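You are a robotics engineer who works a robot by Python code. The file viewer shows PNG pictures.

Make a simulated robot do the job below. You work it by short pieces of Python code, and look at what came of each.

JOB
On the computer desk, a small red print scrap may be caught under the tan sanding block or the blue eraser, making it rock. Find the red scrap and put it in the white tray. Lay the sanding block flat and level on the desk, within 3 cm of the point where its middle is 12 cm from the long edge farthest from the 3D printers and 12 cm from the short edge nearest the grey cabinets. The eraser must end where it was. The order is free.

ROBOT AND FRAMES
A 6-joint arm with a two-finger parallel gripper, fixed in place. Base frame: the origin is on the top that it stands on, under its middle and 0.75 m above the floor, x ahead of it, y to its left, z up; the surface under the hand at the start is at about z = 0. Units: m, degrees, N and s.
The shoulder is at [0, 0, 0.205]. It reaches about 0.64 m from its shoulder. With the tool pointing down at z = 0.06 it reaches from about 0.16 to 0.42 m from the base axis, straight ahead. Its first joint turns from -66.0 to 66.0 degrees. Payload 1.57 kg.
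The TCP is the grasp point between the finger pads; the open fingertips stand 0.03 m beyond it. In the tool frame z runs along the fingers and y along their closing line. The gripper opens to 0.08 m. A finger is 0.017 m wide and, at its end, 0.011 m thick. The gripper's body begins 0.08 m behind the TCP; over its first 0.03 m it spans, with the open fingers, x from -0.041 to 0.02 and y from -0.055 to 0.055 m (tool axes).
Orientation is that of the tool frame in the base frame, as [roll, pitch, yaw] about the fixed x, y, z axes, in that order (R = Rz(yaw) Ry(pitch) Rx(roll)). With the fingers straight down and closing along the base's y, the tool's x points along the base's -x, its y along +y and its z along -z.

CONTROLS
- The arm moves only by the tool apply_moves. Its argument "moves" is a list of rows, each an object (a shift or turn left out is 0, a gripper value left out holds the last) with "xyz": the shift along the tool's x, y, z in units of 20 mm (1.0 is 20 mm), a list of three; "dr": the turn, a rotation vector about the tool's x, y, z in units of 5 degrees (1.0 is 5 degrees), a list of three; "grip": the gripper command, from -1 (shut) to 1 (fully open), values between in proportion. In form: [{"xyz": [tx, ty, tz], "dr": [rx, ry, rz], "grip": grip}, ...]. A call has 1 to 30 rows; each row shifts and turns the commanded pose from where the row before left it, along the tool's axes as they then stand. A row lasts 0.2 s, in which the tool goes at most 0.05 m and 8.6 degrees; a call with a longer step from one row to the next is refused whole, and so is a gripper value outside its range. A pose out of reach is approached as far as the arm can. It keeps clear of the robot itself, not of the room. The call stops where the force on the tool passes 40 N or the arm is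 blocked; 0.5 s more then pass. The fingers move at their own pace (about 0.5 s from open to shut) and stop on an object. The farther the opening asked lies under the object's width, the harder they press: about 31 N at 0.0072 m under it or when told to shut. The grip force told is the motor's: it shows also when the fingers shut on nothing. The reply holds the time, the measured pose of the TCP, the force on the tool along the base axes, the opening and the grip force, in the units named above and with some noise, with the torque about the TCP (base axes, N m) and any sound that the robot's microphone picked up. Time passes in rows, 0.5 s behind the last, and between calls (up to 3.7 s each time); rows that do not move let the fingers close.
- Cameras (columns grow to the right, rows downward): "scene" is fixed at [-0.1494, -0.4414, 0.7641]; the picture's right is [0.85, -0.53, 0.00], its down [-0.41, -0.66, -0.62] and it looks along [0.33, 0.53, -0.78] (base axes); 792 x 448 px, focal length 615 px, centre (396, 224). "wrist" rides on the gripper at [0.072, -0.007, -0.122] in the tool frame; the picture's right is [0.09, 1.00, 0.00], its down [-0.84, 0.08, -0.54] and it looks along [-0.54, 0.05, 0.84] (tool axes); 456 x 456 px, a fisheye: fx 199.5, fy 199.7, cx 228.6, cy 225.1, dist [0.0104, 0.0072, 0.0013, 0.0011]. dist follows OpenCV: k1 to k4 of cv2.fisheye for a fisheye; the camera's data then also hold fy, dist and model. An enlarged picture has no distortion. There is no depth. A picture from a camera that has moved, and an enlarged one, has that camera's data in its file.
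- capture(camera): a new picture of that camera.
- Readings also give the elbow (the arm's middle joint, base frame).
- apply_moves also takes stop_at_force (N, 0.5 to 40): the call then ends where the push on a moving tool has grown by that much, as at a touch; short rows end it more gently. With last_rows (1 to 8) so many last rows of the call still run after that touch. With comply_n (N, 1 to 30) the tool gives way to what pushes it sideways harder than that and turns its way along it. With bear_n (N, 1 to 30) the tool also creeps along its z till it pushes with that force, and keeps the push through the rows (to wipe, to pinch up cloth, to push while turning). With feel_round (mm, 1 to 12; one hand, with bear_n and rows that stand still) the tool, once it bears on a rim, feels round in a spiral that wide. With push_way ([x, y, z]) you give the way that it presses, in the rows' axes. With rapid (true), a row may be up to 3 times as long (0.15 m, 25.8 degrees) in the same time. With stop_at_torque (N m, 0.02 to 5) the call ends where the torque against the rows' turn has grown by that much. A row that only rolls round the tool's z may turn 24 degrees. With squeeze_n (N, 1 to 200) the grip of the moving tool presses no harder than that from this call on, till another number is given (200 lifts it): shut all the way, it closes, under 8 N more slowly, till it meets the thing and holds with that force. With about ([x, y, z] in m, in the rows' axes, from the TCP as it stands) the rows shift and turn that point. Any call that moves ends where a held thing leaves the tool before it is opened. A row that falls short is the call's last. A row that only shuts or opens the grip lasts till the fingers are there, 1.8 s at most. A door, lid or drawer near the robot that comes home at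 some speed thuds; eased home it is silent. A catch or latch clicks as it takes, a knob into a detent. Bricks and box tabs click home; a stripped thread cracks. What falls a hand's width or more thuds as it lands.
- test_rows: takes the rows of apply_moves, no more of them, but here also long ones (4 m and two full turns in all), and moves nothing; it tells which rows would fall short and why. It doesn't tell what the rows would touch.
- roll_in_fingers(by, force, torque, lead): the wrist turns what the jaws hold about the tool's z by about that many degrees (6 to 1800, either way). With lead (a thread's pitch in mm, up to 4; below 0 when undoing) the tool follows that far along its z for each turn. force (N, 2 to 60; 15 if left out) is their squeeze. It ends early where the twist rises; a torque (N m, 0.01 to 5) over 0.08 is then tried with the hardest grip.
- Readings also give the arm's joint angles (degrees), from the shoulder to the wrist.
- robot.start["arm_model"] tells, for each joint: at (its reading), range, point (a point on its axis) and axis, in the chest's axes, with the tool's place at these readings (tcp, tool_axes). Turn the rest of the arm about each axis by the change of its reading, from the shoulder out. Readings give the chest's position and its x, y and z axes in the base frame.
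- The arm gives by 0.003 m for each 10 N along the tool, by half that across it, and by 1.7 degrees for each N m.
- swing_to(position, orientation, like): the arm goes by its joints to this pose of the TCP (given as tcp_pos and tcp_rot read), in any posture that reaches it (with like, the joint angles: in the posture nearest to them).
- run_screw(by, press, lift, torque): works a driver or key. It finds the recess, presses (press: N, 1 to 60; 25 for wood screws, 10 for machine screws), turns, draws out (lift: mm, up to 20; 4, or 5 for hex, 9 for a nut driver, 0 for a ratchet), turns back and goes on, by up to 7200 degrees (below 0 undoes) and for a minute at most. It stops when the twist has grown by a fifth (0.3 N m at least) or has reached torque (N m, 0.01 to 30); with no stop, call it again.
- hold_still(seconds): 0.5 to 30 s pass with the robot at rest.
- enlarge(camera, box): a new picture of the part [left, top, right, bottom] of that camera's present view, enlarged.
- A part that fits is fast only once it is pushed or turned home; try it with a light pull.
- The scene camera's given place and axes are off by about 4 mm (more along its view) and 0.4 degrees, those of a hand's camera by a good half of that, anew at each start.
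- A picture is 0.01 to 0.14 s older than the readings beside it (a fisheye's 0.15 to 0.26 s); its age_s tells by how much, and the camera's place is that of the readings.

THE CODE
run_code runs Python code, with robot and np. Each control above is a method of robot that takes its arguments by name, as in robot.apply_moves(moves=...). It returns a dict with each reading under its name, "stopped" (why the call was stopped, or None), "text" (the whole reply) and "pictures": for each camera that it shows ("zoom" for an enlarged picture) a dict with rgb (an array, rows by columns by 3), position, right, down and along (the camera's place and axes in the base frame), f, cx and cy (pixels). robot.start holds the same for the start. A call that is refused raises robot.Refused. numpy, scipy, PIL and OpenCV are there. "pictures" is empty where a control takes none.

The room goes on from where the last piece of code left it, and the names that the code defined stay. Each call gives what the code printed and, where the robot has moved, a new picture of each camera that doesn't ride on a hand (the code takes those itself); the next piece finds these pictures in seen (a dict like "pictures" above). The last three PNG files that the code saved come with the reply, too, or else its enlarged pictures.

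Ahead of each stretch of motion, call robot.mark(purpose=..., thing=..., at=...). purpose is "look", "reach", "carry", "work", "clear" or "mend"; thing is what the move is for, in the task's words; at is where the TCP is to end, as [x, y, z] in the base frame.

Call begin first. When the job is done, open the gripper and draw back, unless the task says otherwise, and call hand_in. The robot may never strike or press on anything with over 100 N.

Request:
begin()

```text
The code runs in /workdir/runs/start0.
time: 0.0
tcp_pos: [0.1885, 0.1306, 0.2835]
tcp_rot: [-179.9, 0.2, 180.0]
contact_force: [0.3, 0.5, 0.8]
torque: [0.02, 0.0, -0.05]
grip_width: 0.08
grasp_force: 0.0
joint angles: [-44.7, 5.1, 0.0, 70.9, -0.1, 104.0, 44.7]
elbow: [0.0337, 0.0309, 0.4286]
chest position: [-0.0011, -0.0011, 0.2047]
chest axes: [[1.0, 0.0, 0.0], [0.0, 1.0, 0.0], [0.0, 0.0, 1.0]]
at 0 s; pictures: scene
```

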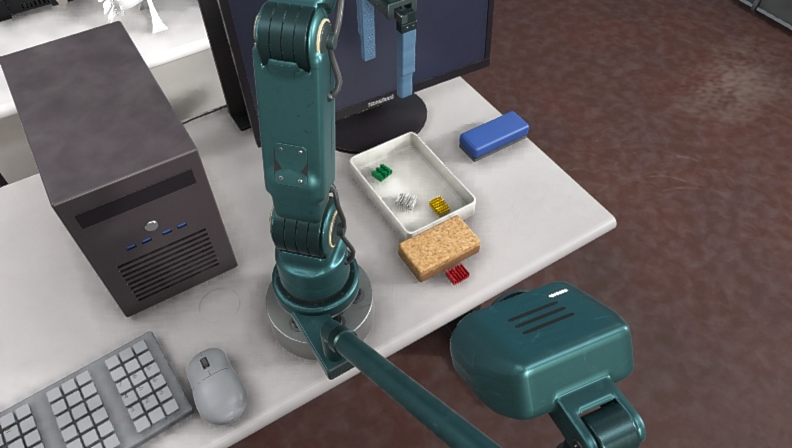

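```python
from PIL import Image
print(robot.start.keys())
print(robot.start['arm_model'])
for k,v in robot.start['pictures'].items():
    print(k,{a:b for a,b in v.items() if a!='rgb'})
r=robot.capture(camera='wrist')
print(r['text'])
w0=r['pictures']['wrist']
print({a:b for a,b in w0.items() if a!='rgb'})
Image.fromarray(w0['rgb']).resize((912,912),Image.LANCZOS).save('w0.png')
r=robot.enlarge(camera='scene',box=[380,190,512,310])
z1=r['pictures']['zoom']
print(z1['rgb'].shape,{a:b for a,b in z1.items() if a!='rgb'})
Image.fromarray(z1['rgb']).save('z1.png')
r=robot.enlarge(camera='scene',box=[430,85,560,185])
z2=r['pictures']['zoom']
Image.fromarray(z2['rgb']).save('z2.png')
```

```text
dict_keys(['stopped', 'text', 'time', 'tcp_pos', 'tcp_rot', 'contact_force', 'torque', 'grip_width', 'grasp_force', 'joint angles', 'elbow', 'chest position', 'chest axes', 'pictures', 'arm_model'])
{'at': [-44.7, 5.13, 0.0, 70.9, -0.09, 103.96, 44.69], 'range': [[-64.0, 64.0], [-84.0, 118.0], [0.0, 0.0], [2.0, 147.0], [-164.0, 164.0], [-115.0, 115.0], [-172.0, 172.0]], 'point': [[0.0, 0.0, -0.105], [0.0, 0.0, 0.0], [0.0043, 0.0043, 0.0678], [0.031, 0.0307, 0.2238], [0.0696, 0.0689, 0.2615], [0.1887, 0.1299, 0.2933], [0.1887, 0.1298, 0.2343]], 'axis': [[0.0, 0.0, -1.0], [-0.7034, 0.7108, 0.0], [0.0, 0.0, 0.0], [-0.7034, 0.7108, 0.0], [0.6897, 0.6826, 0.2414], [-0.7032, 0.711, -0.0015], [0.0011, -0.0009, -1.0]], 'slides': [False, False, False, False, False, False, False], 'tcp': [0.1889, 0.1297, 0.0793], 'tool_axes': [[-1.0, 0.0001, -0.0011], [0.0001, 1.0, -0.0009], [0.0011, -0.0009, -1.0]]}
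scene {'position': array([-0.1494, -0.4414,  0.7641]), 'right': array([ 0.851 , -0.5252,  0.    ]), 'down': array([-0.4101, -0.6644, -0.6248]), 'along': array([ 0.3282,  0.5316, -0.7808]), 'f': 615.4, 'cx': 396.0, 'cy': 224.0, 'age_s': 0.037}
wrist {'position': array([0.1164, 0.125 , 0.4062]), 'right': array([-9.140e-02,  9.959e-01, -1.000e-04]), 'down': array([0.837 , 0.0769, 0.5418]), 'along': array([ 0.5396,  0.0494, -0.8405]), 'f': 199.5, 'cx': 228.6, 'cy': 225.1, 'fy': 199.7, 'dist': array([0.0104, 0.0072, 0.0013, 0.0011]), 'model': 'fisheye', 'age_s': 0.192}
taken
{'position': array([0.1164, 0.125 , 0.4062]), 'right': array([-9.140e-02,  9.959e-01, -1.000e-04]), 'down': array([0.837 , 0.0769, 0.5418]), 'along': array([ 0.5396,  0.0494, -0.8405]), 'f': 199.5, 'cx': 228.6, 'cy': 225.1, 'fy': 199.7, 'dist': array([0.0104, 0.0072, 0.0013, 0.0011]), 'model': 'fisheye', 'age_s': 0.192}
(448, 792, 3) {'position': array([-0.1494, -0.4414,  0.7641]), 'right': array([ 0.851 , -0.5252,  0.    ]), 'down': array([-0.4101, -0.6644, -0.6248]), 'along': array([ 0.3282,  0.5316, -0.7808]), 'f': 2297.6, 'cx': 209.3, 'cy': 126.9, 'age_s': 0.037}
at 0 s; pictures: w0.png, z1.png, z2.png
```

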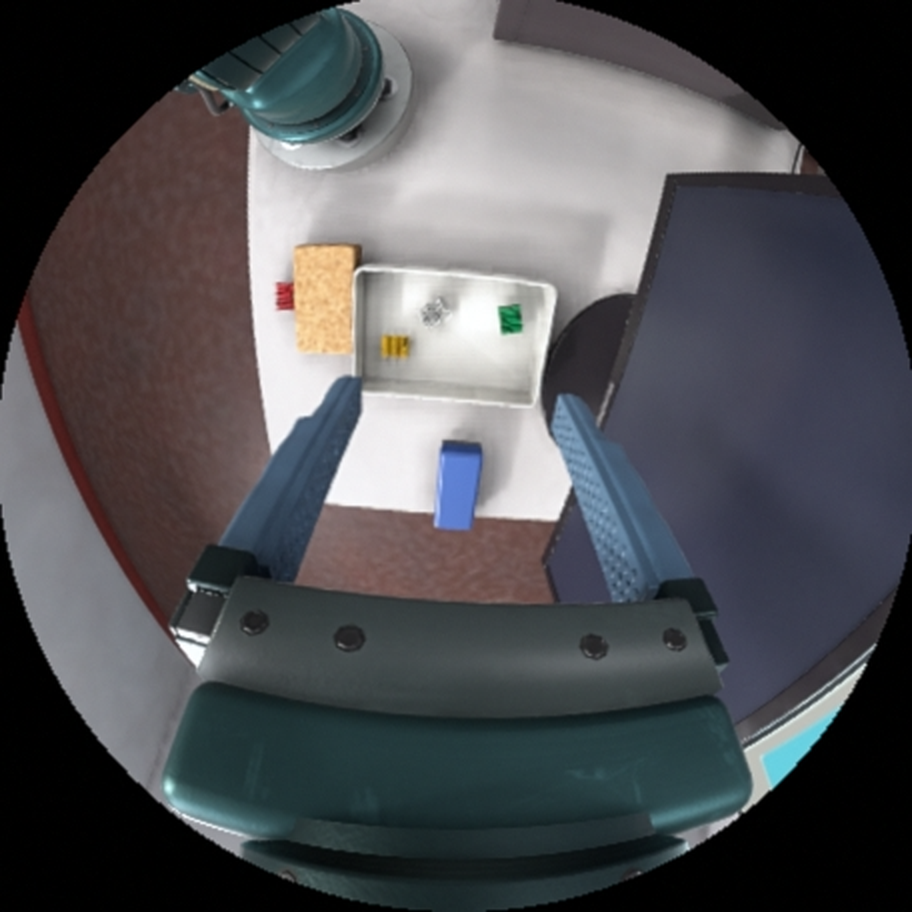

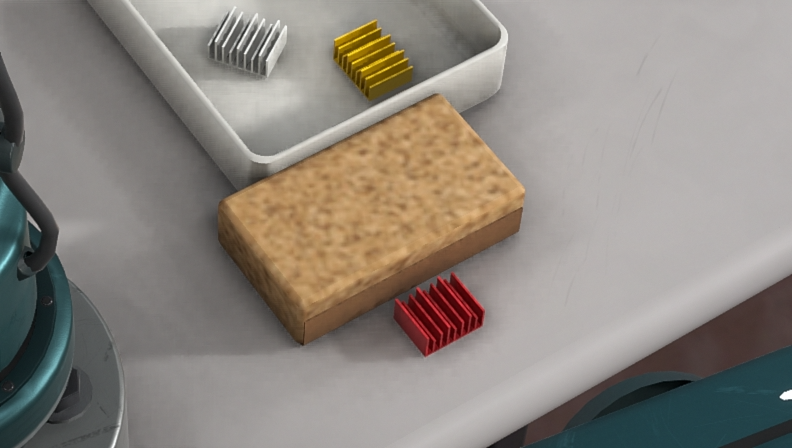

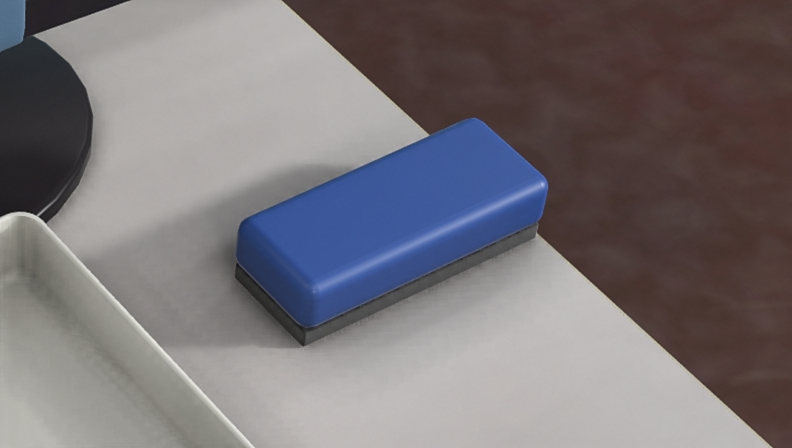

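```python
import cv2
from scipy.spatial.transform import Rotation as Rot
def ray(c,u,v):
    if c.get('model')=='fisheye':
        K=np.array([[c['f'],0,c['cx']],[0,c['fy'],c['cy']],[0,0,1.]])
        p=cv2.fisheye.undistortPoints(np.array([[[u,v]]],float),K,np.array(c['dist'],float))[0,0]
        x,y=p
    else:
        x=(u-c['cx'])/c['f']; y=(v-c['cy'])/c.get('fy',c['f'])
    d=x*np.array(c['right'])+y*np.array(c['down'])+np.array(c['along'])
    return np.array(c['position']),d/np.linalg.norm(d)
def onz(c,u,v,z=0):
    o,d=ray(c,u,v); return o+d*(z-o[2])/d[2]
def proj(c,P):
    q=np.array(P)-c['position']
    x,y,z=q@c['right'],q@c['down'],q@c['along']
    if c.get('model')=='fisheye':
        r=np.hypot(x,y); th=np.arctan2(r,z); k=c['dist']
        td=th*(1+k[0]*th**2+k[1]*th**4+k[2]*th**6+k[3]*th**8)
        return np.array([c['cx']+c['f']*td*x/r,c['cy']+c['fy']*td*y/r])
    return np.array([c['cx']+c['f']*x/z,c['cy']+c.get('fy',c['f'])*y/z])
def tri(obs):
    A=np.zeros((3,3));b=np.zeros(3);rs=[]
    for c,u,v in obs:
        o,d=ray(c,u,v);M=np.eye(3)-np.outer(d,d);A+=M;b+=M@o;rs.append((o,M))
    P=np.linalg.solve(A,b)
    return P,[np.linalg.norm(M@(P-o)) for o,M in rs]
def zoom(cam,box,name,s=1):
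    z=robot.enlarge(camera=cam,box=box)['pictures']['zoom']
    im=Image.fromarray(z['rgb'])
    if s!=1: im=im.resize((im.width*s,im.height*s),Image.LANCZOS)
    im.save(name); print(name,z['rgb'].shape,{a:b for a,b in z.items() if a!='rgb'})
    return z
np.set_printoptions(precision=4,suppress=True)
s0=robot.start['pictures']['scene']
wz1=zoom('wrist',[120,105,210,195],'wz1.png',2)
wz2=zoom('wrist',[110,110,300,300],'wz2.png',2)
z3=zoom('scene',[420,60,680,320],'z3.png',2)
```

```text
wz1.png (456, 456, 3) {'position': array([0.1164, 0.125 , 0.4062]), 'right': array([-0.0914,  0.9959, -0.0001]), 'down': array([0.837 , 0.0769, 0.5418]), 'along': array([ 0.5396,  0.0494, -0.8405]), 'f': 740.7, 'cx': 520.1, 'cy': 568.4, 'age_s': 0.192}
wz2.png (456, 456, 3) {'position': array([0.1164, 0.125 , 0.4062]), 'right': array([-0.0914,  0.9959, -0.0001]), 'down': array([0.837 , 0.0769, 0.5418]), 'along': array([ 0.5396,  0.0494, -0.8405]), 'f': 382.5, 'cx': 294.1, 'cy': 284.6, 'age_s': 0.192}
z3.png (448, 792, 3) {'position': array([-0.1494, -0.4414,  0.7641]), 'right': array([ 0.851 , -0.5252,  0.    ]), 'down': array([-0.4101, -0.6644, -0.6248]), 'along': array([ 0.3282,  0.5316, -0.7808]), 'f': 1060.4, 'cx': 130.6, 'cy': 282.6, 'age_s': 0.037}
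at 0 s; pictures: wz1.png, wz2.png, z3.png
```

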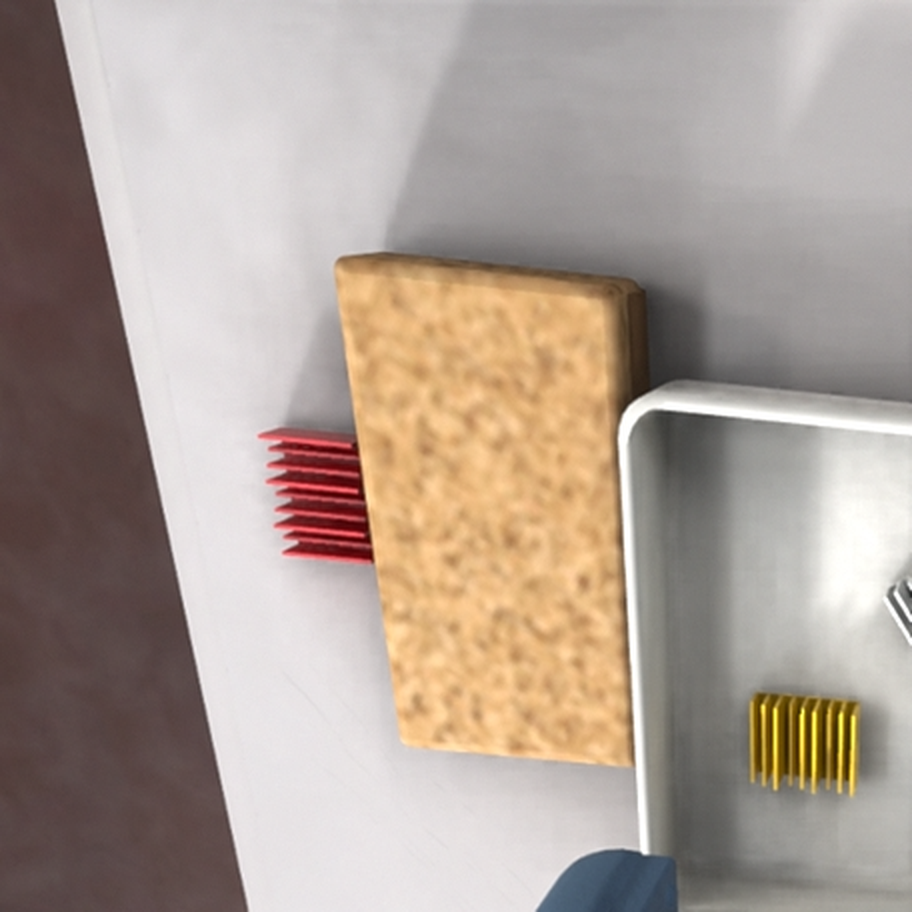

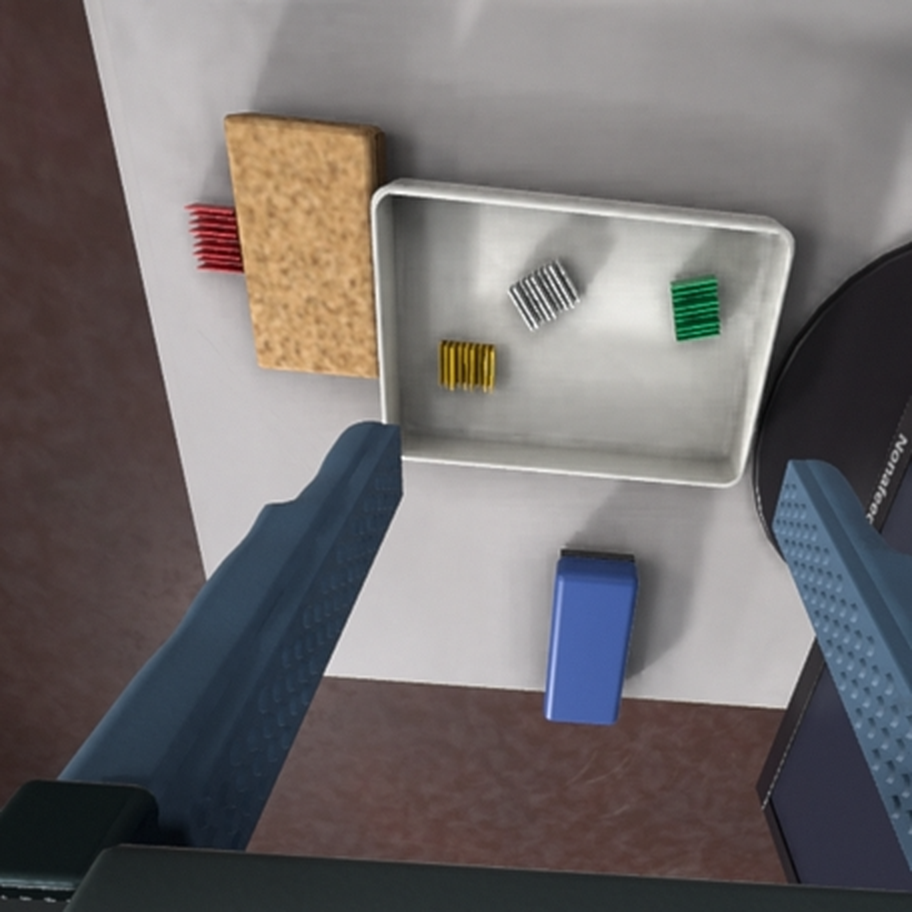

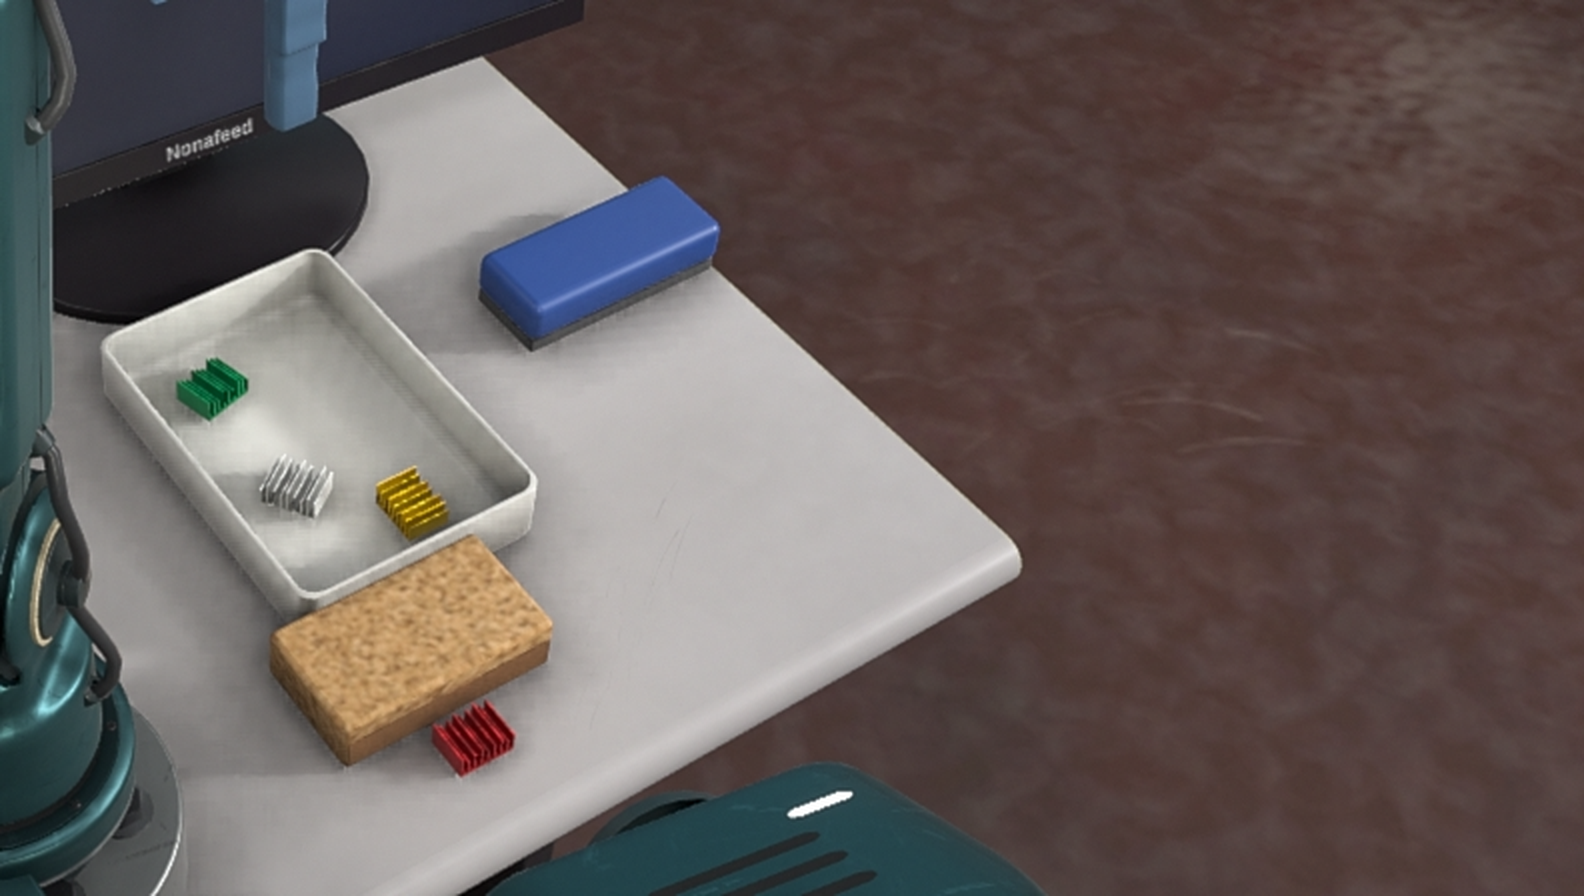

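```python
print('block bottom', [onz(z1,*p) for p in [(303,345),(521,232),(219,240)]])
print('block top corners')
for a,b in [((222,199),(622,287)),((305,305),(337,262)),((526,190),(402,745))]:
    print(tri([(z1,*a),(wz1,b[0]/2,b[1]/2)]))
print('block bottom wrist',onz(wz1,645/2,290/2))
print('scrap bottom',[onz(z1,*p) for p in [(426,356),(484,324),(395,320)]])
print('scrap top')
for a,b in [((427,337),(258,436)),((485,311),(283,554))]:
    print(tri([(z1,*a),(wz1,b[0]/2,b[1]/2)]))
print('eraser bottom',[onz(z2,*p) for p in [(305,345),(536,236),(236,278)]])
print('desk short edge',[onz(z3,p[0]/2,p[1]/2) for p in [(484,58),(800,345),(1005,533)]], [onz(wz2,p[0]/2,p[1]/2) for p in [(325,677),(785,709)]])
print('desk long edge',[onz(wz2,p[0]/2,p[1]/2,-0.005) for p in [(83,0),(206,580)]],[onz(z3,p[0]/2,p[1]/2,-0.022) for p in [(1020,574),(440,893)]],[onz(z3,p[0]/2,p[1]/2,0) for p in [(1005,535),(340,893)]])
print('tray rim')
for a,b in [((305,600),(378,188)),((537,482),(396,462)),((318,249),(740,487)),((102,342),(793,225))]:
    print(tri([(z3,a[0]/2,a[1]/2),(wz2,b[0]/2,b[1]/2)]))
za=zoom('scene',[0,0,260,150],'za.png')
zb=zoom('scene',[660,0,792,75],'zb.png')
zc=zoom('scene',[425,245,491,295],'zc.png',2)
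```

```text
block bottom [array([ 0.1453, -0.0347,  0.    ]), array([ 0.2517, -0.0355, -0.    ]), array([0.144 , 0.0262, 0.    ])]
block top corners
(array([0.1467, 0.0316, 0.0193]), [np.float64(0.0017455075397779082), np.float64(0.0017455075397778772)])
(array([ 0.1468, -0.0308,  0.0215]), [np.float64(0.0010181778740216835), np.float64(0.0010181778740216984)])
(array([ 0.2554, -0.0311,  0.0217]), [np.float64(0.0007226831596713896), np.float64(0.0007226831596714073)])
block bottom wrist [0.1466 0.0331 0.    ]
scrap bottom [array([ 0.1837, -0.0645,  0.    ]), array([ 0.2121, -0.0643,  0.    ]), array([ 0.183 , -0.0441,  0.    ])]
scrap top
(array([ 0.186 , -0.0613,  0.0077]), [np.float64(0.00015666535279409486), np.float64(0.0001566653527941038)])
(array([ 0.2142, -0.0617,  0.0045]), [np.float64(0.00020915632314579184), np.float64(0.00020915632314572204)])
eraser bottom [array([0.3597, 0.1242, 0.    ]), array([0.4743, 0.1248, 0.    ]), array([0.3584, 0.1683, 0.    ])]
desk short edge [array([0.4747, 0.3275, 0.    ]), array([0.4771, 0.0572, 0.    ]), array([ 0.4776, -0.0873,  0.    ])] [array([ 0.4827, -0.0251,  0.    ]), array([0.4829, 0.3001, 0.    ])]
desk long edge [array([ 0.1089, -0.0951, -0.005 ]), array([ 0.4112, -0.0957, -0.005 ])] [array([ 0.4838, -0.0993, -0.022 ]), array([ 0.1521, -0.0968, -0.022 ])] [array([ 0.4767, -0.0881,  0.    ]), array([ 0.1088, -0.0849,  0.    ])]
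tray rim
(array([0.1672, 0.0349, 0.0252]), [np.float64(0.00012280287186084698), np.float64(0.00012280287186080903)])
(array([0.2987, 0.0375, 0.0247]), [np.float64(0.00281886748587686), np.float64(0.002818867485876803)])
(array([0.3006, 0.2284, 0.0176]), [np.float64(0.0022291449967664838), np.float64(0.002229144996766456)])
(array([0.1672, 0.2235, 0.0234]), [np.float64(0.0021047217536313964), np.float64(0.002104721753631392)])
za.png (448, 792, 3) {'position': array([-0.1494, -0.4414,  0.7641]), 'right': array([ 0.851 , -0.5252,  0.    ]), 'down': array([-0.4101, -0.6644, -0.6248]), 'along': array([ 0.3282,  0.5316, -0.7808]), 'f': 1838.1, 'cx': 1182.7, 'cy': 669.0, 'age_s': 0.037}
zb.png (448, 792, 3) {'position': array([-0.1494, -0.4414,  0.7641]), 'right': array([ 0.851 , -0.5252,  0.    ]), 'down': array([-0.4101, -0.6644, -0.6248]), 'along': array([ 0.3282,  0.5316, -0.7808]), 'f': 3676.2, 'cx': -1573.4, 'cy': 1338.0, 'age_s': 0.037}
zc.png (448, 792, 3) {'position': array([-0.1494, -0.4414,  0.7641]), 'right': array([ 0.851 , -0.5252,  0.    ]), 'down': array([-0.4101, -0.6644, -0.6248]), 'along': array([ 0.3282,  0.5316, -0.7808]), 'f': 5514.3, 'cx': -159.5, 'cy': -188.2, 'age_s': 0.037}
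at 0 s; pictures: za.png, zb.png, zc.png
```

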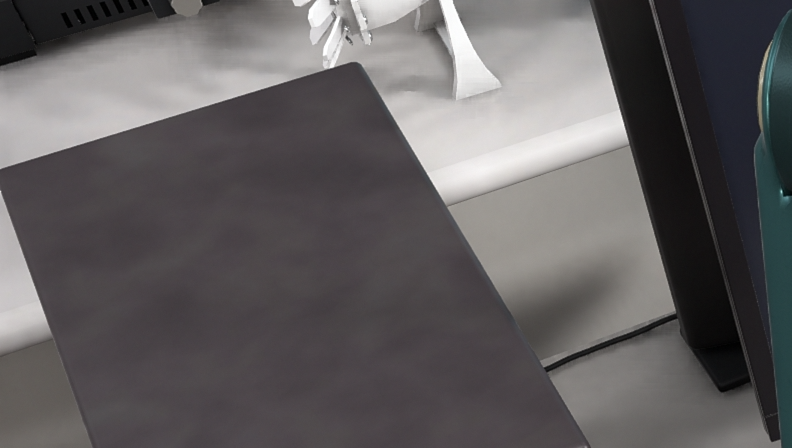

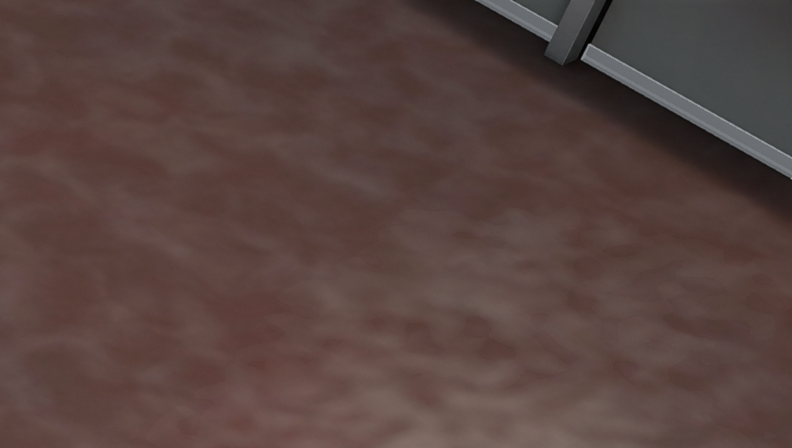

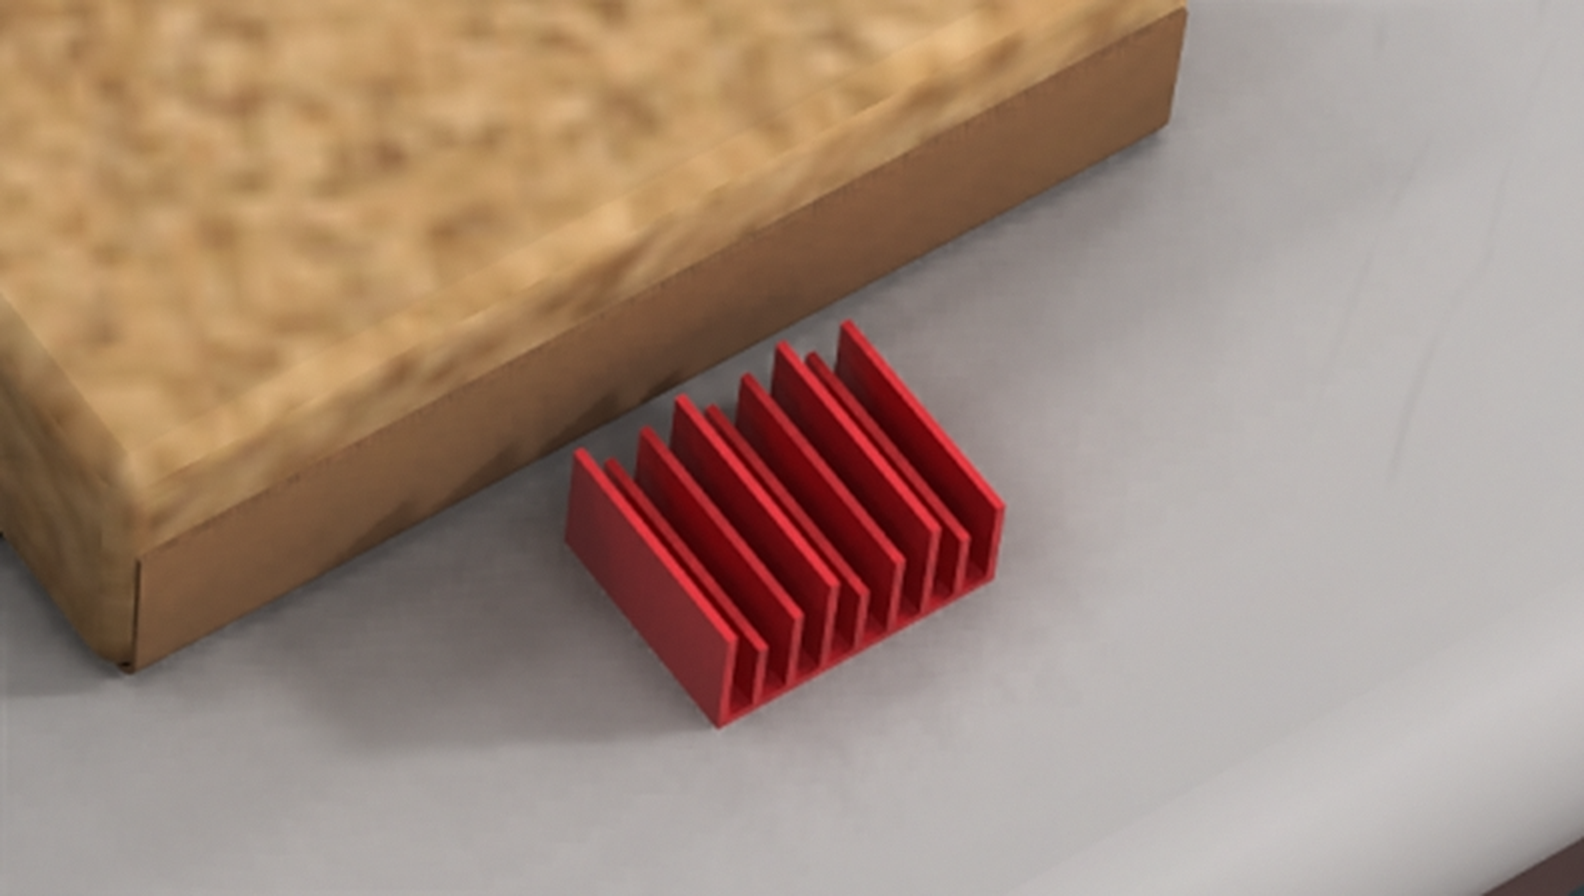

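```python
from scipy.spatial.transform import Slerp
from scipy.interpolate import BSpline
R0=np.array([[-1,0,0],[0,1,0],[0,0,-1.]])
def ori(yaw=0,lean=0):
    # lean>0: fingertips point toward the base (-x), wrist farther out
    return Rot.from_euler('z',yaw,degrees=True).as_matrix()@Rot.from_euler('y',lean,degrees=True).as_matrix()@R0
def pose(r): return np.array(r['tcp_pos'],float),Rot.from_euler('xyz',r['tcp_rot'],degrees=True).as_matrix()
def g(w): return float(np.clip(w/0.04-1,-1,1))
def path(p0,Ra,ctrl,Rb,w0=None,w1=None,vmax=0.035,wmax=7.5,rspan=(0,1),gspan=(0,1),nmin=3):
    P=np.array([p0]+list(ctrl),float);k=min(len(P)-1,2)
    kn=np.r_[[0]*k,np.linspace(0,1,len(P)-k+1),[1]*k]
    C=BSpline(kn,P,k)(np.linspace(0,1,600))
    L=np.r_[0,np.cumsum(np.linalg.norm(np.diff(C,axis=0),axis=1))]
    sl=Slerp([0,1],Rot.from_matrix([Ra,Rb]))
    def ease(t,a=0.3):
        t=np.clip(t,0,1);v=1/(1-a)
        return np.where(t<a,v*t*t/(2*a),np.where(t>1-a,1-v*(1-t)**2/(2*a),v*(t-a/2)))
    for n in range(nmin,31):
        t=np.linspace(0,1,n+1);s=ease(t)
        Q=np.stack([np.interp(s*L[-1],L,C[:,i]) for i in range(3)],1)
        Rs=sl(np.clip(ease((t-rspan[0])/(rspan[1]-rspan[0]),0.2),0,1)).as_matrix()
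        dv=[Rs[i].T@(Q[i+1]-Q[i]) for i in range(n)]
        dr=[Rot.from_matrix(Rs[i].T@Rs[i+1]).as_rotvec(degrees=True) for i in range(n)]
        if max(map(np.linalg.norm,dv))<=vmax and max(map(np.linalg.norm,dr))<=wmax: break
    rows=[]
    for i in range(n):
        row={'xyz':(dv[i]/0.02).tolist(),'dr':(dr[i]/5).tolist()}
        if w1 is not None:
            f=float(np.clip((t[i+1]-gspan[0])/(gspan[1]-gspan[0]),0,1)); row['grip']=g(w0+(w1-w0)*f)
        rows.append(row)
    return rows,Q
p,R=pose(robot.start)
def test(P,Rb):
    rows,Q=path(p,R,[P],Rb,vmax=0.05,wmax=8.5)
    print(P,robot.test_rows(moves=rows)['text'])
test([0.199,-0.053,0.033],ori(90))
test([0.199,-0.053,0.09],ori(90))
test([0.26,0.145,0.036],ori(0))
for l in (0,5,10,-10):
    print(l);test([0.154+0.02*np.sin(np.radians(l)),0,0.034],ori(0,l))
test([0.154,0,0.08],ori(0,0))
test([0.16,0,0.08],ori(0,5))
test([0.32,0.02,0.034],ori(0,0))
test([0.32,0.02,0.034],ori(0,10))
print('tray things',[onz(wz2,a/2,b/2,0.01) for a,b in [(468,366),(544,295),(696,308)]])
print('monitor',tri([(s0,491,64),(w0,543/2,565/2)]),tri([(s0,258,148),(w0,667/2,173/2)]))
```

```text
[0.199, -0.053, 0.033] every row is in reach
[0.199, -0.053, 0.09] every row is in reach
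[0.26, 0.145, 0.036] every row is in reach
0
[np.float64(0.154), 0, 0.034] would fall short: row 8 (row 8: joint 3 at its end (1 is at the shoulder); short by 0.018 m and 0.0 degrees; no clear posture reaches the last pose from here; it does with the tool turned by [-15.0, 0.0, 0.0] degrees about the base axes)
5
[np.float64(0.15574311485495315), 0, 0.034] every row is in reach
10
[np.float64(0.15747296355333862), 0, 0.034] every row is in reach
-10
[np.float64(0.15052703644666138), 0, 0.034] would fall short: row 6, 7, 8, 9 (row 6: joint 3 at its end (1 is at the shoulder); short by 0.005 m and 0.0 degrees; no clear posture reaches the last pose from here; it does with the tool turned by [-10.0, 11.0, -2.0] degrees about the base axes)
[0.154, 0, 0.08] every row is in reach
[0.16, 0, 0.08] every row is in reach
[0.32, 0.02, 0.034] every row is in reach
[0.32, 0.02, 0.034] every row is in reach
tray things [array([0.2499, 0.0737, 0.01  ]), array([0.2102, 0.1113, 0.01  ]), array([0.2095, 0.1882, 0.01  ])]
monitor (array([0.5016, 0.273 , 0.0605]), [np.float64(0.005147744076256725), np.float64(0.005147744076256659)]) (array([0.0394, 0.3013, 0.0523]), [np.float64(0.0025897713135539513), np.float64(0.002589771313553987)])
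at 0 s; pictures: scene
```

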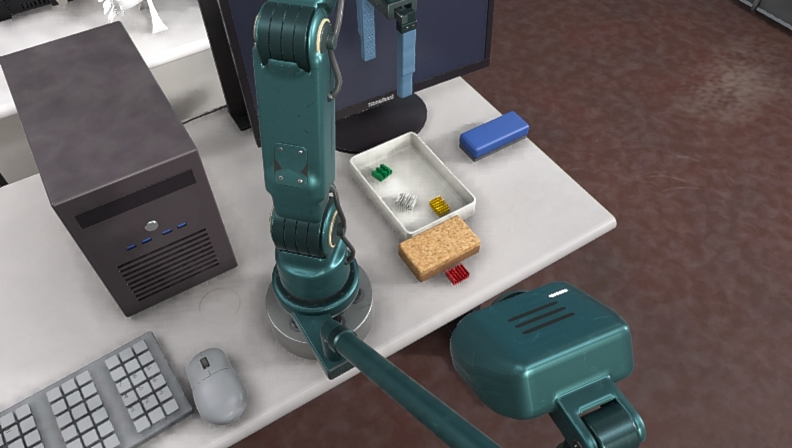

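```python
robot.mark(purpose='reach',thing='red scrap',at=[0.199,-0.053,0.033])
rows,Q=path(p,R,[[0.199,-0.053,0.19],[0.199,-0.053,0.08]],ori(90),0.08,0.052,gspan=(0.3,0.9))
print(len(rows),robot.test_rows(moves=rows)['text'])
r=robot.apply_moves(moves=rows);print(r['text'])
w1=robot.capture(camera='wrist')['pictures']['wrist']
Image.fromarray(w1['rgb']).resize((912,912),Image.LANCZOS).save('w1.png')
u,v=proj(w1,[0.199,-0.053,0.006]);print(u,v)
w1z=zoom('wrist',[int(u-45),int(v-45),int(u+45),int(v+45)],'w1z.png',2)
w1y=zoom('wrist',[135,100,335,300],'w1y.png',2)
```

```text
16 every row is in reach
time: 3.7
tcp_pos: [0.1987, -0.0534, 0.0815]
tcp_rot: [179.9, 0.1, -89.8]
contact_force: [-0.6, -0.3, 0.3]
torque: [-0.01, -0.01, 0.02]
grip_width: 0.0532
grasp_force: 0.1
joint angles: [3.7, 8.8, 0.0, 130.1, 0.2, 41.3, -94.1]
elbow: [0.0588, -0.0041, 0.426]
joints allow a turn about the tool's z of: [260.0, -80.0]
chest position: [-0.0011, -0.0011, 0.2047]
chest axes: [[1.0, 0.0, 0.0], [0.0, 1.0, 0.0], [0.0, 0.0, 1.0]]
228.61665782425712 179.98916851157418
w1z.png (456, 456, 3) {'position': array([ 0.206 , -0.1246,  0.2027]), 'right': array([-0.9954, -0.0957,  0.0005]), 'down': array([-0.08  ,  0.8346,  0.545 ]), 'along': array([-0.0525,  0.5425, -0.8384]), 'f': 925.7, 'cx': 231.1, 'cy': 461.1, 'age_s': 0.166}
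w1y.png (456, 456, 3) {'position': array([ 0.206 , -0.1246,  0.2027]), 'right': array([-0.9954, -0.0957,  0.0005]), 'down': array([-0.08  ,  0.8346,  0.545 ]), 'along': array([-0.0525,  0.5425, -0.8384]), 'f': 358.1, 'cx': 210.1, 'cy': 294.2, 'age_s': 0.166}
at 4 s; pictures: scene, w1.png, w1z.png, w1y.png
```

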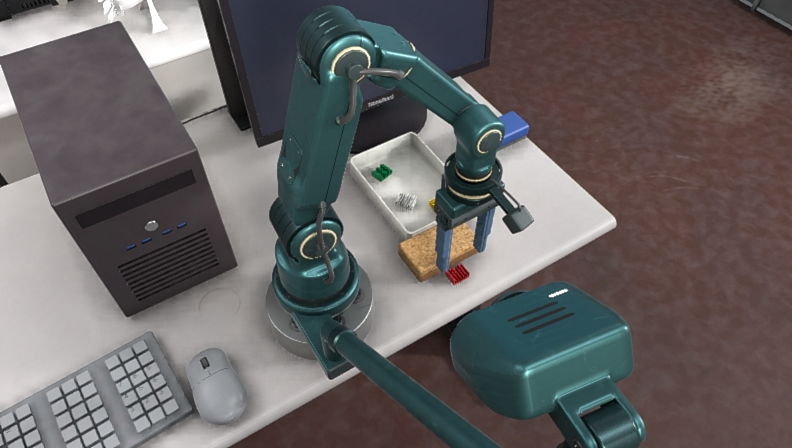

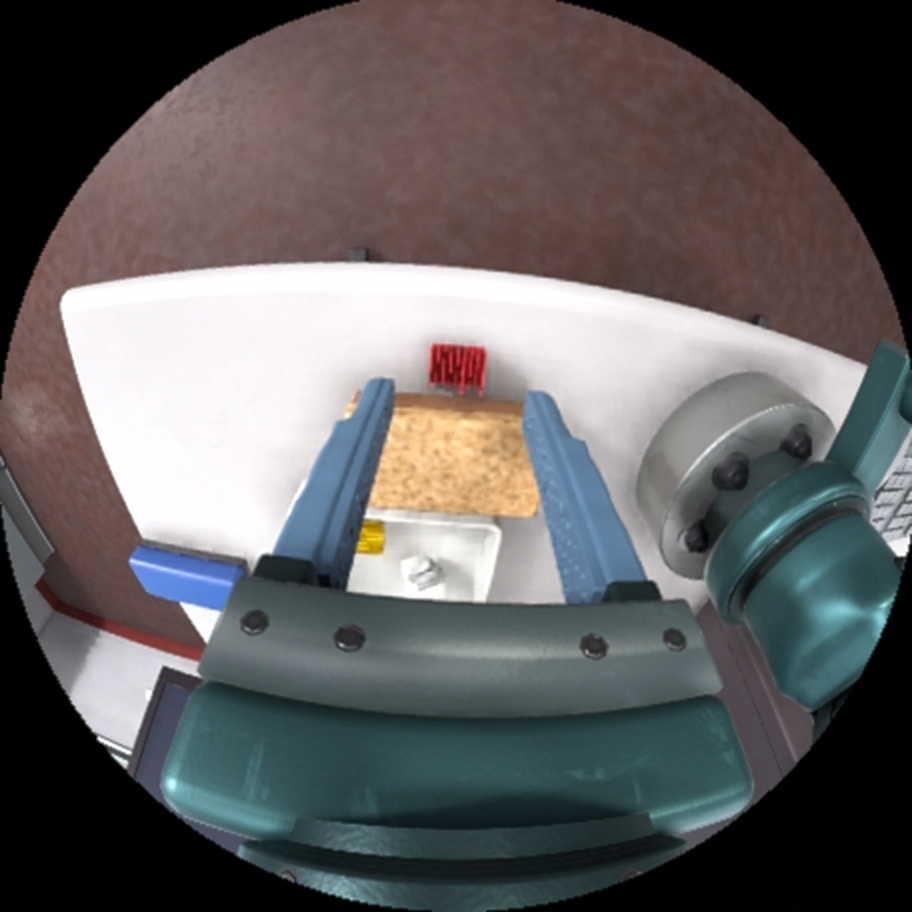

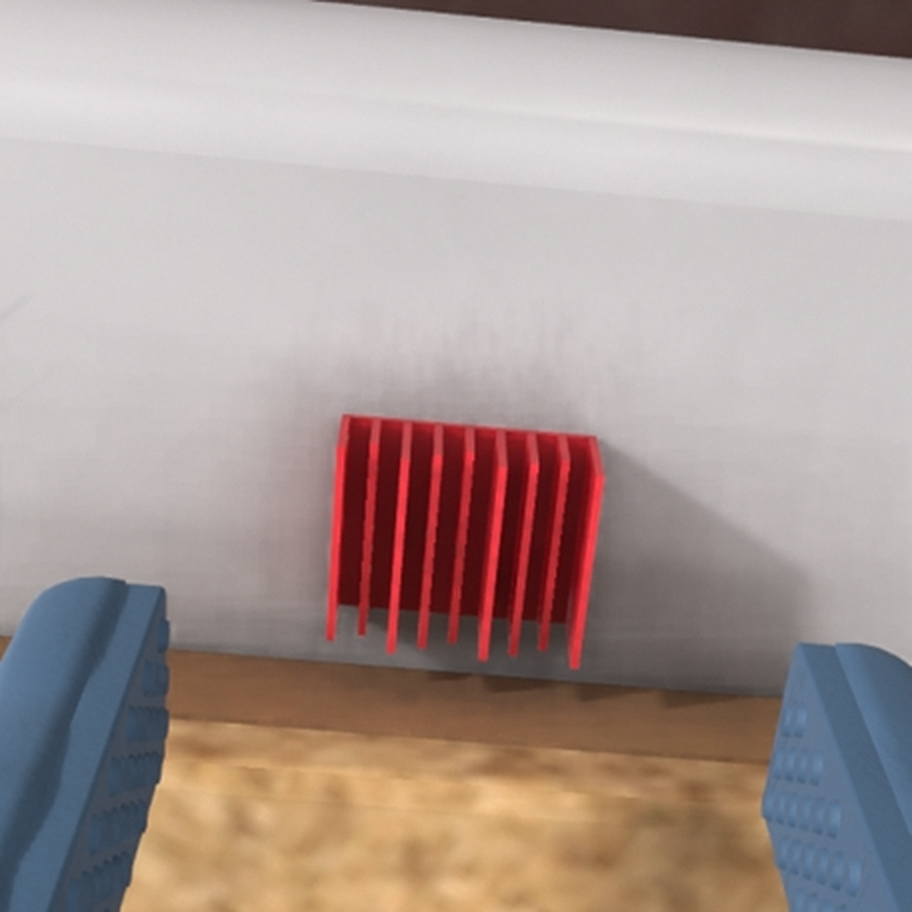

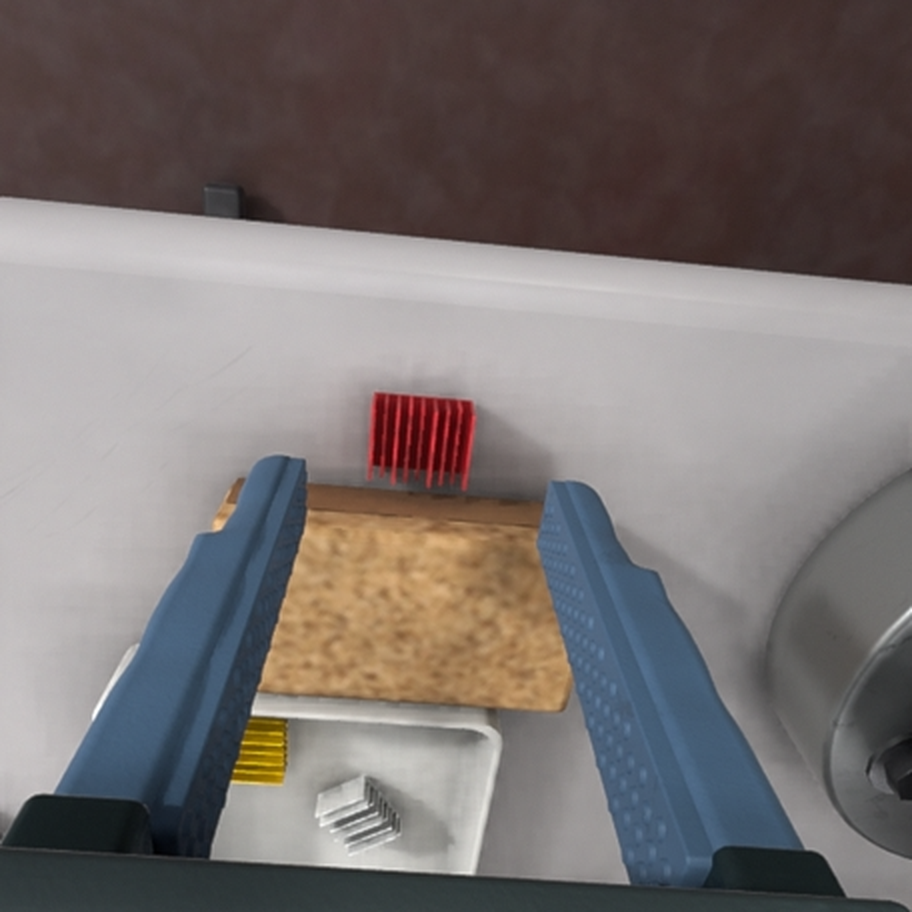

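```python
print('scrap base',[onz(w1z,a/2,b/2,0.0) for a,b in [(343,414),(597,436),(338,603),(570,623)]])
print('scrap top',tri([(w1z,600/2,474/2),(wz1,258/2,436/2)]),tri([(w1z,341/2,443/2),(wz1,283/2,554/2)]))
print('block front bottom',[onz(w1z,a/2,b/2) for a,b in [(170,650),(782,697)]],onz(w1y,239/2,478/2))
print('block top far corner',tri([(w1y,565/2,711/2),(wz1,615/2,292/2)]))
print('tray rim corner',tri([(w1y,492/2,728/2),(wz1,634/2,410/2)]))
print('tray rim side',[onz(w1y,a/2,b/2,0.028) for a,b in [(503,740),(477,873)]],[onz(wz1,a/2,b/2,0.028) for a,b in [(660,391),(905,415),(619,450),(640,850)]])
print('tray base side',[onz(wz1,a/2,b/2,0.0) for a,b in [(690,380),(905,400)]])
print('desk edge',[onz(w1y,a/2,b/2,-0.013) for a,b in [(0,197),(911,285)]],onz(w1,61/2,305/2),onz(w1,138/2,540/2))
print('tips',[onz(w1z,a/2,b/2,0.0515) for a,b in [(163,588),(802,644)]])
print('eraser',[onz(w1,a/2,b/2) for a,b in [(142,541),(245,560)]])
zd=zoom('scene',[385,205,451,255],'zd.png',2)
```

```text
scrap base [array([ 0.2129, -0.059 ,  0.    ]), array([ 0.1845, -0.0593,  0.    ]), array([ 0.2121, -0.0365,  0.    ]), array([ 0.1847, -0.0366,  0.    ])]
scrap top (array([ 0.1851, -0.0592,  0.0124]), [np.float64(0.0001722726847553898), np.float64(0.0001722726847554298)]) (array([ 0.2128, -0.0592,  0.0102]), [np.float64(0.00022515628851527743), np.float64(0.0002251562885152829)])
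block front bottom [array([ 0.2317, -0.0286,  0.    ]), array([ 0.1579, -0.0295,  0.    ])] [ 0.2525 -0.0283  0.    ]
block top far corner (array([0.1444, 0.0323, 0.0277]), [np.float64(0.0012586803401832744), np.float64(0.00125868034018328)])
tray rim corner (array([0.1677, 0.0367, 0.0332]), [np.float64(0.0006328663119783049), np.float64(0.0006328663119783647)])
tray rim side [array([0.1614, 0.0465, 0.028 ]), array([0.1601, 0.1189, 0.028 ])] [array([0.1645, 0.0418, 0.028 ]), array([0.1644, 0.098 , 0.028 ]), array([0.1779, 0.0317, 0.028 ]), array([0.2773, 0.0312, 0.028 ])]
tray base side [array([0.165 , 0.0431, 0.    ]), array([0.1646, 0.0958, 0.    ])]
desk edge [array([ 0.3152, -0.0975, -0.013 ]), array([ 0.0646, -0.0997, -0.013 ])] [ 0.4809 -0.0875  0.    ] [0.4907 0.139  0.    ]
tips [array([ 0.2258, -0.0589,  0.0515]), array([ 0.1693, -0.059 ,  0.0515])]
eraser [array([0.4852, 0.1391, 0.    ]), array([0.3642, 0.136 , 0.    ])]
zd.png (448, 792, 3) {'position': array([-0.1494, -0.4414,  0.7641]), 'right': array([ 0.851 , -0.5252,  0.    ]), 'down': array([-0.4101, -0.6644, -0.6248]), 'along': array([ 0.3282,  0.5316, -0.7808]), 'f': 5514.3, 'cx': 198.9, 'cy': 170.2, 'age_s': 0.044}
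at 4 s; pictures: zd.png
```

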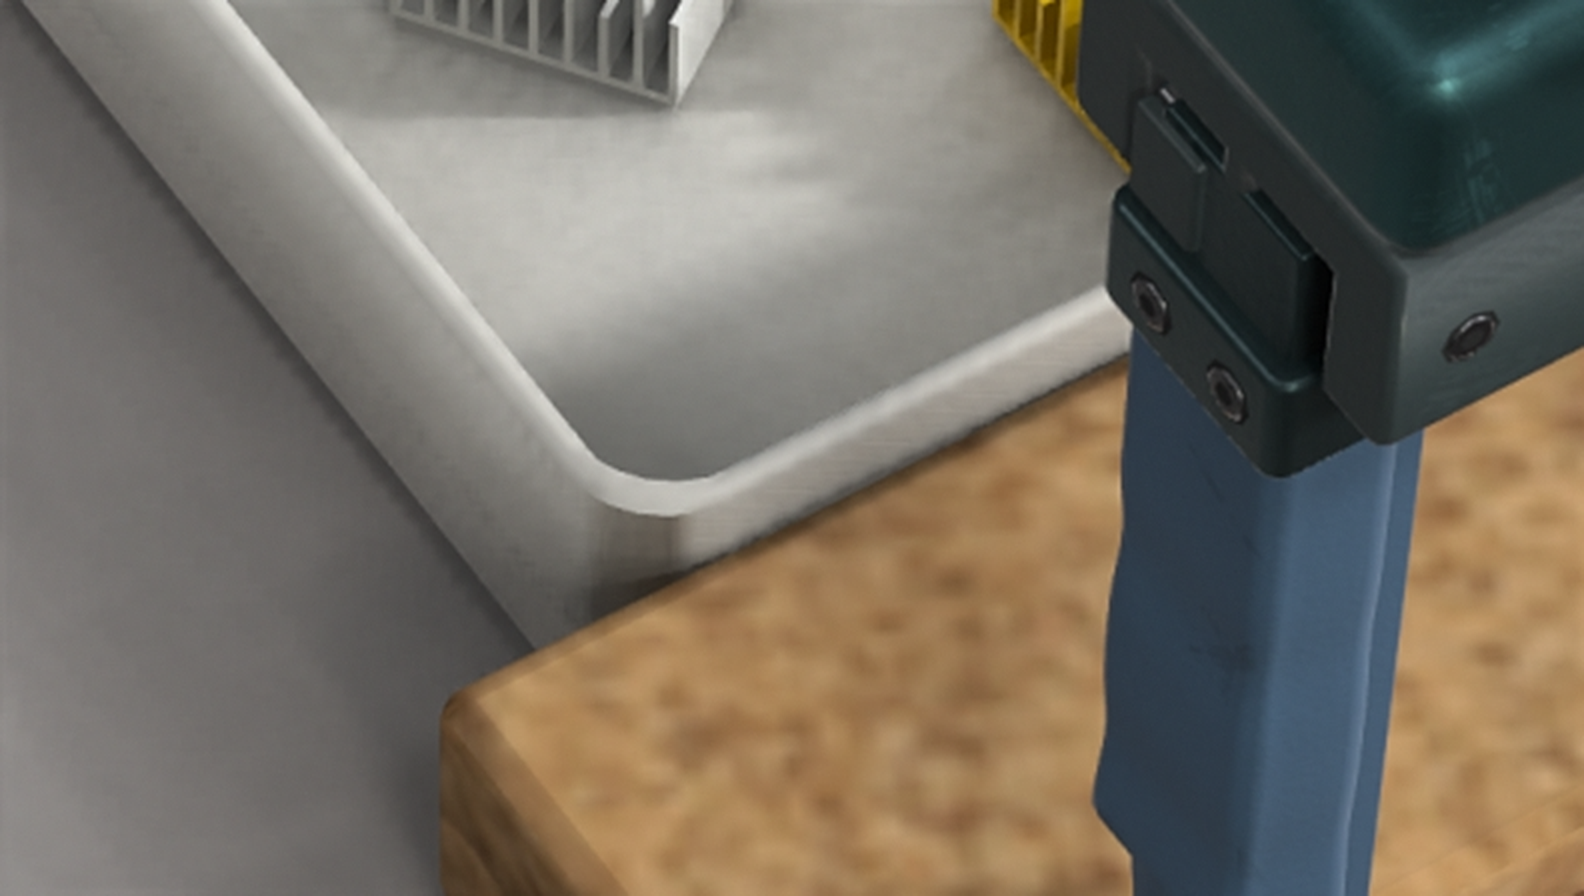

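```python
ze=zoom('scene',[425,225,505,295],'ze.png',2)
im=cv2.resize(ze['rgb'],None,fx=2,fy=2,interpolation=cv2.INTER_CUBIC).copy()
p,R=pose(r)
for sy in (-1,1):
    for sx in (-1,1):
        for t in (0,0.011):
            P=p+R@np.array([sx*0.0085,sy*(0.0266+t),0.03])
            cv2.circle(im,tuple((proj(ze,P)*2).astype(int).tolist()),3,(255,255,0),-1)
for P in [(0.2129,-0.059,0),(0.1845,-0.0593,0),(0.1847,-0.0366,0)]:
    cv2.circle(im,tuple((proj(ze,P)*2).astype(int).tolist()),3,(0,255,0),-1)
Image.fromarray(im).save('ze.png')
rr=robot.capture(camera='wrist');print(rr['pictures']['wrist']['position'],rr.keys())
```

```text
ze.png (448, 792, 3) {'position': array([-0.1494, -0.4414,  0.7641]), 'right': array([ 0.851 , -0.5252,  0.    ]), 'down': array([-0.4101, -0.6644, -0.6248]), 'along': array([ 0.3282,  0.5316, -0.7808]), 'f': 3938.8, 'cx': -45.6, 'cy': -6.4, 'age_s': 0.044}
[ 0.206  -0.1246  0.2027] dict_keys(['stopped', 'text', 'taken', 'pictures'])
at 4 s; pictures: ze.png
```

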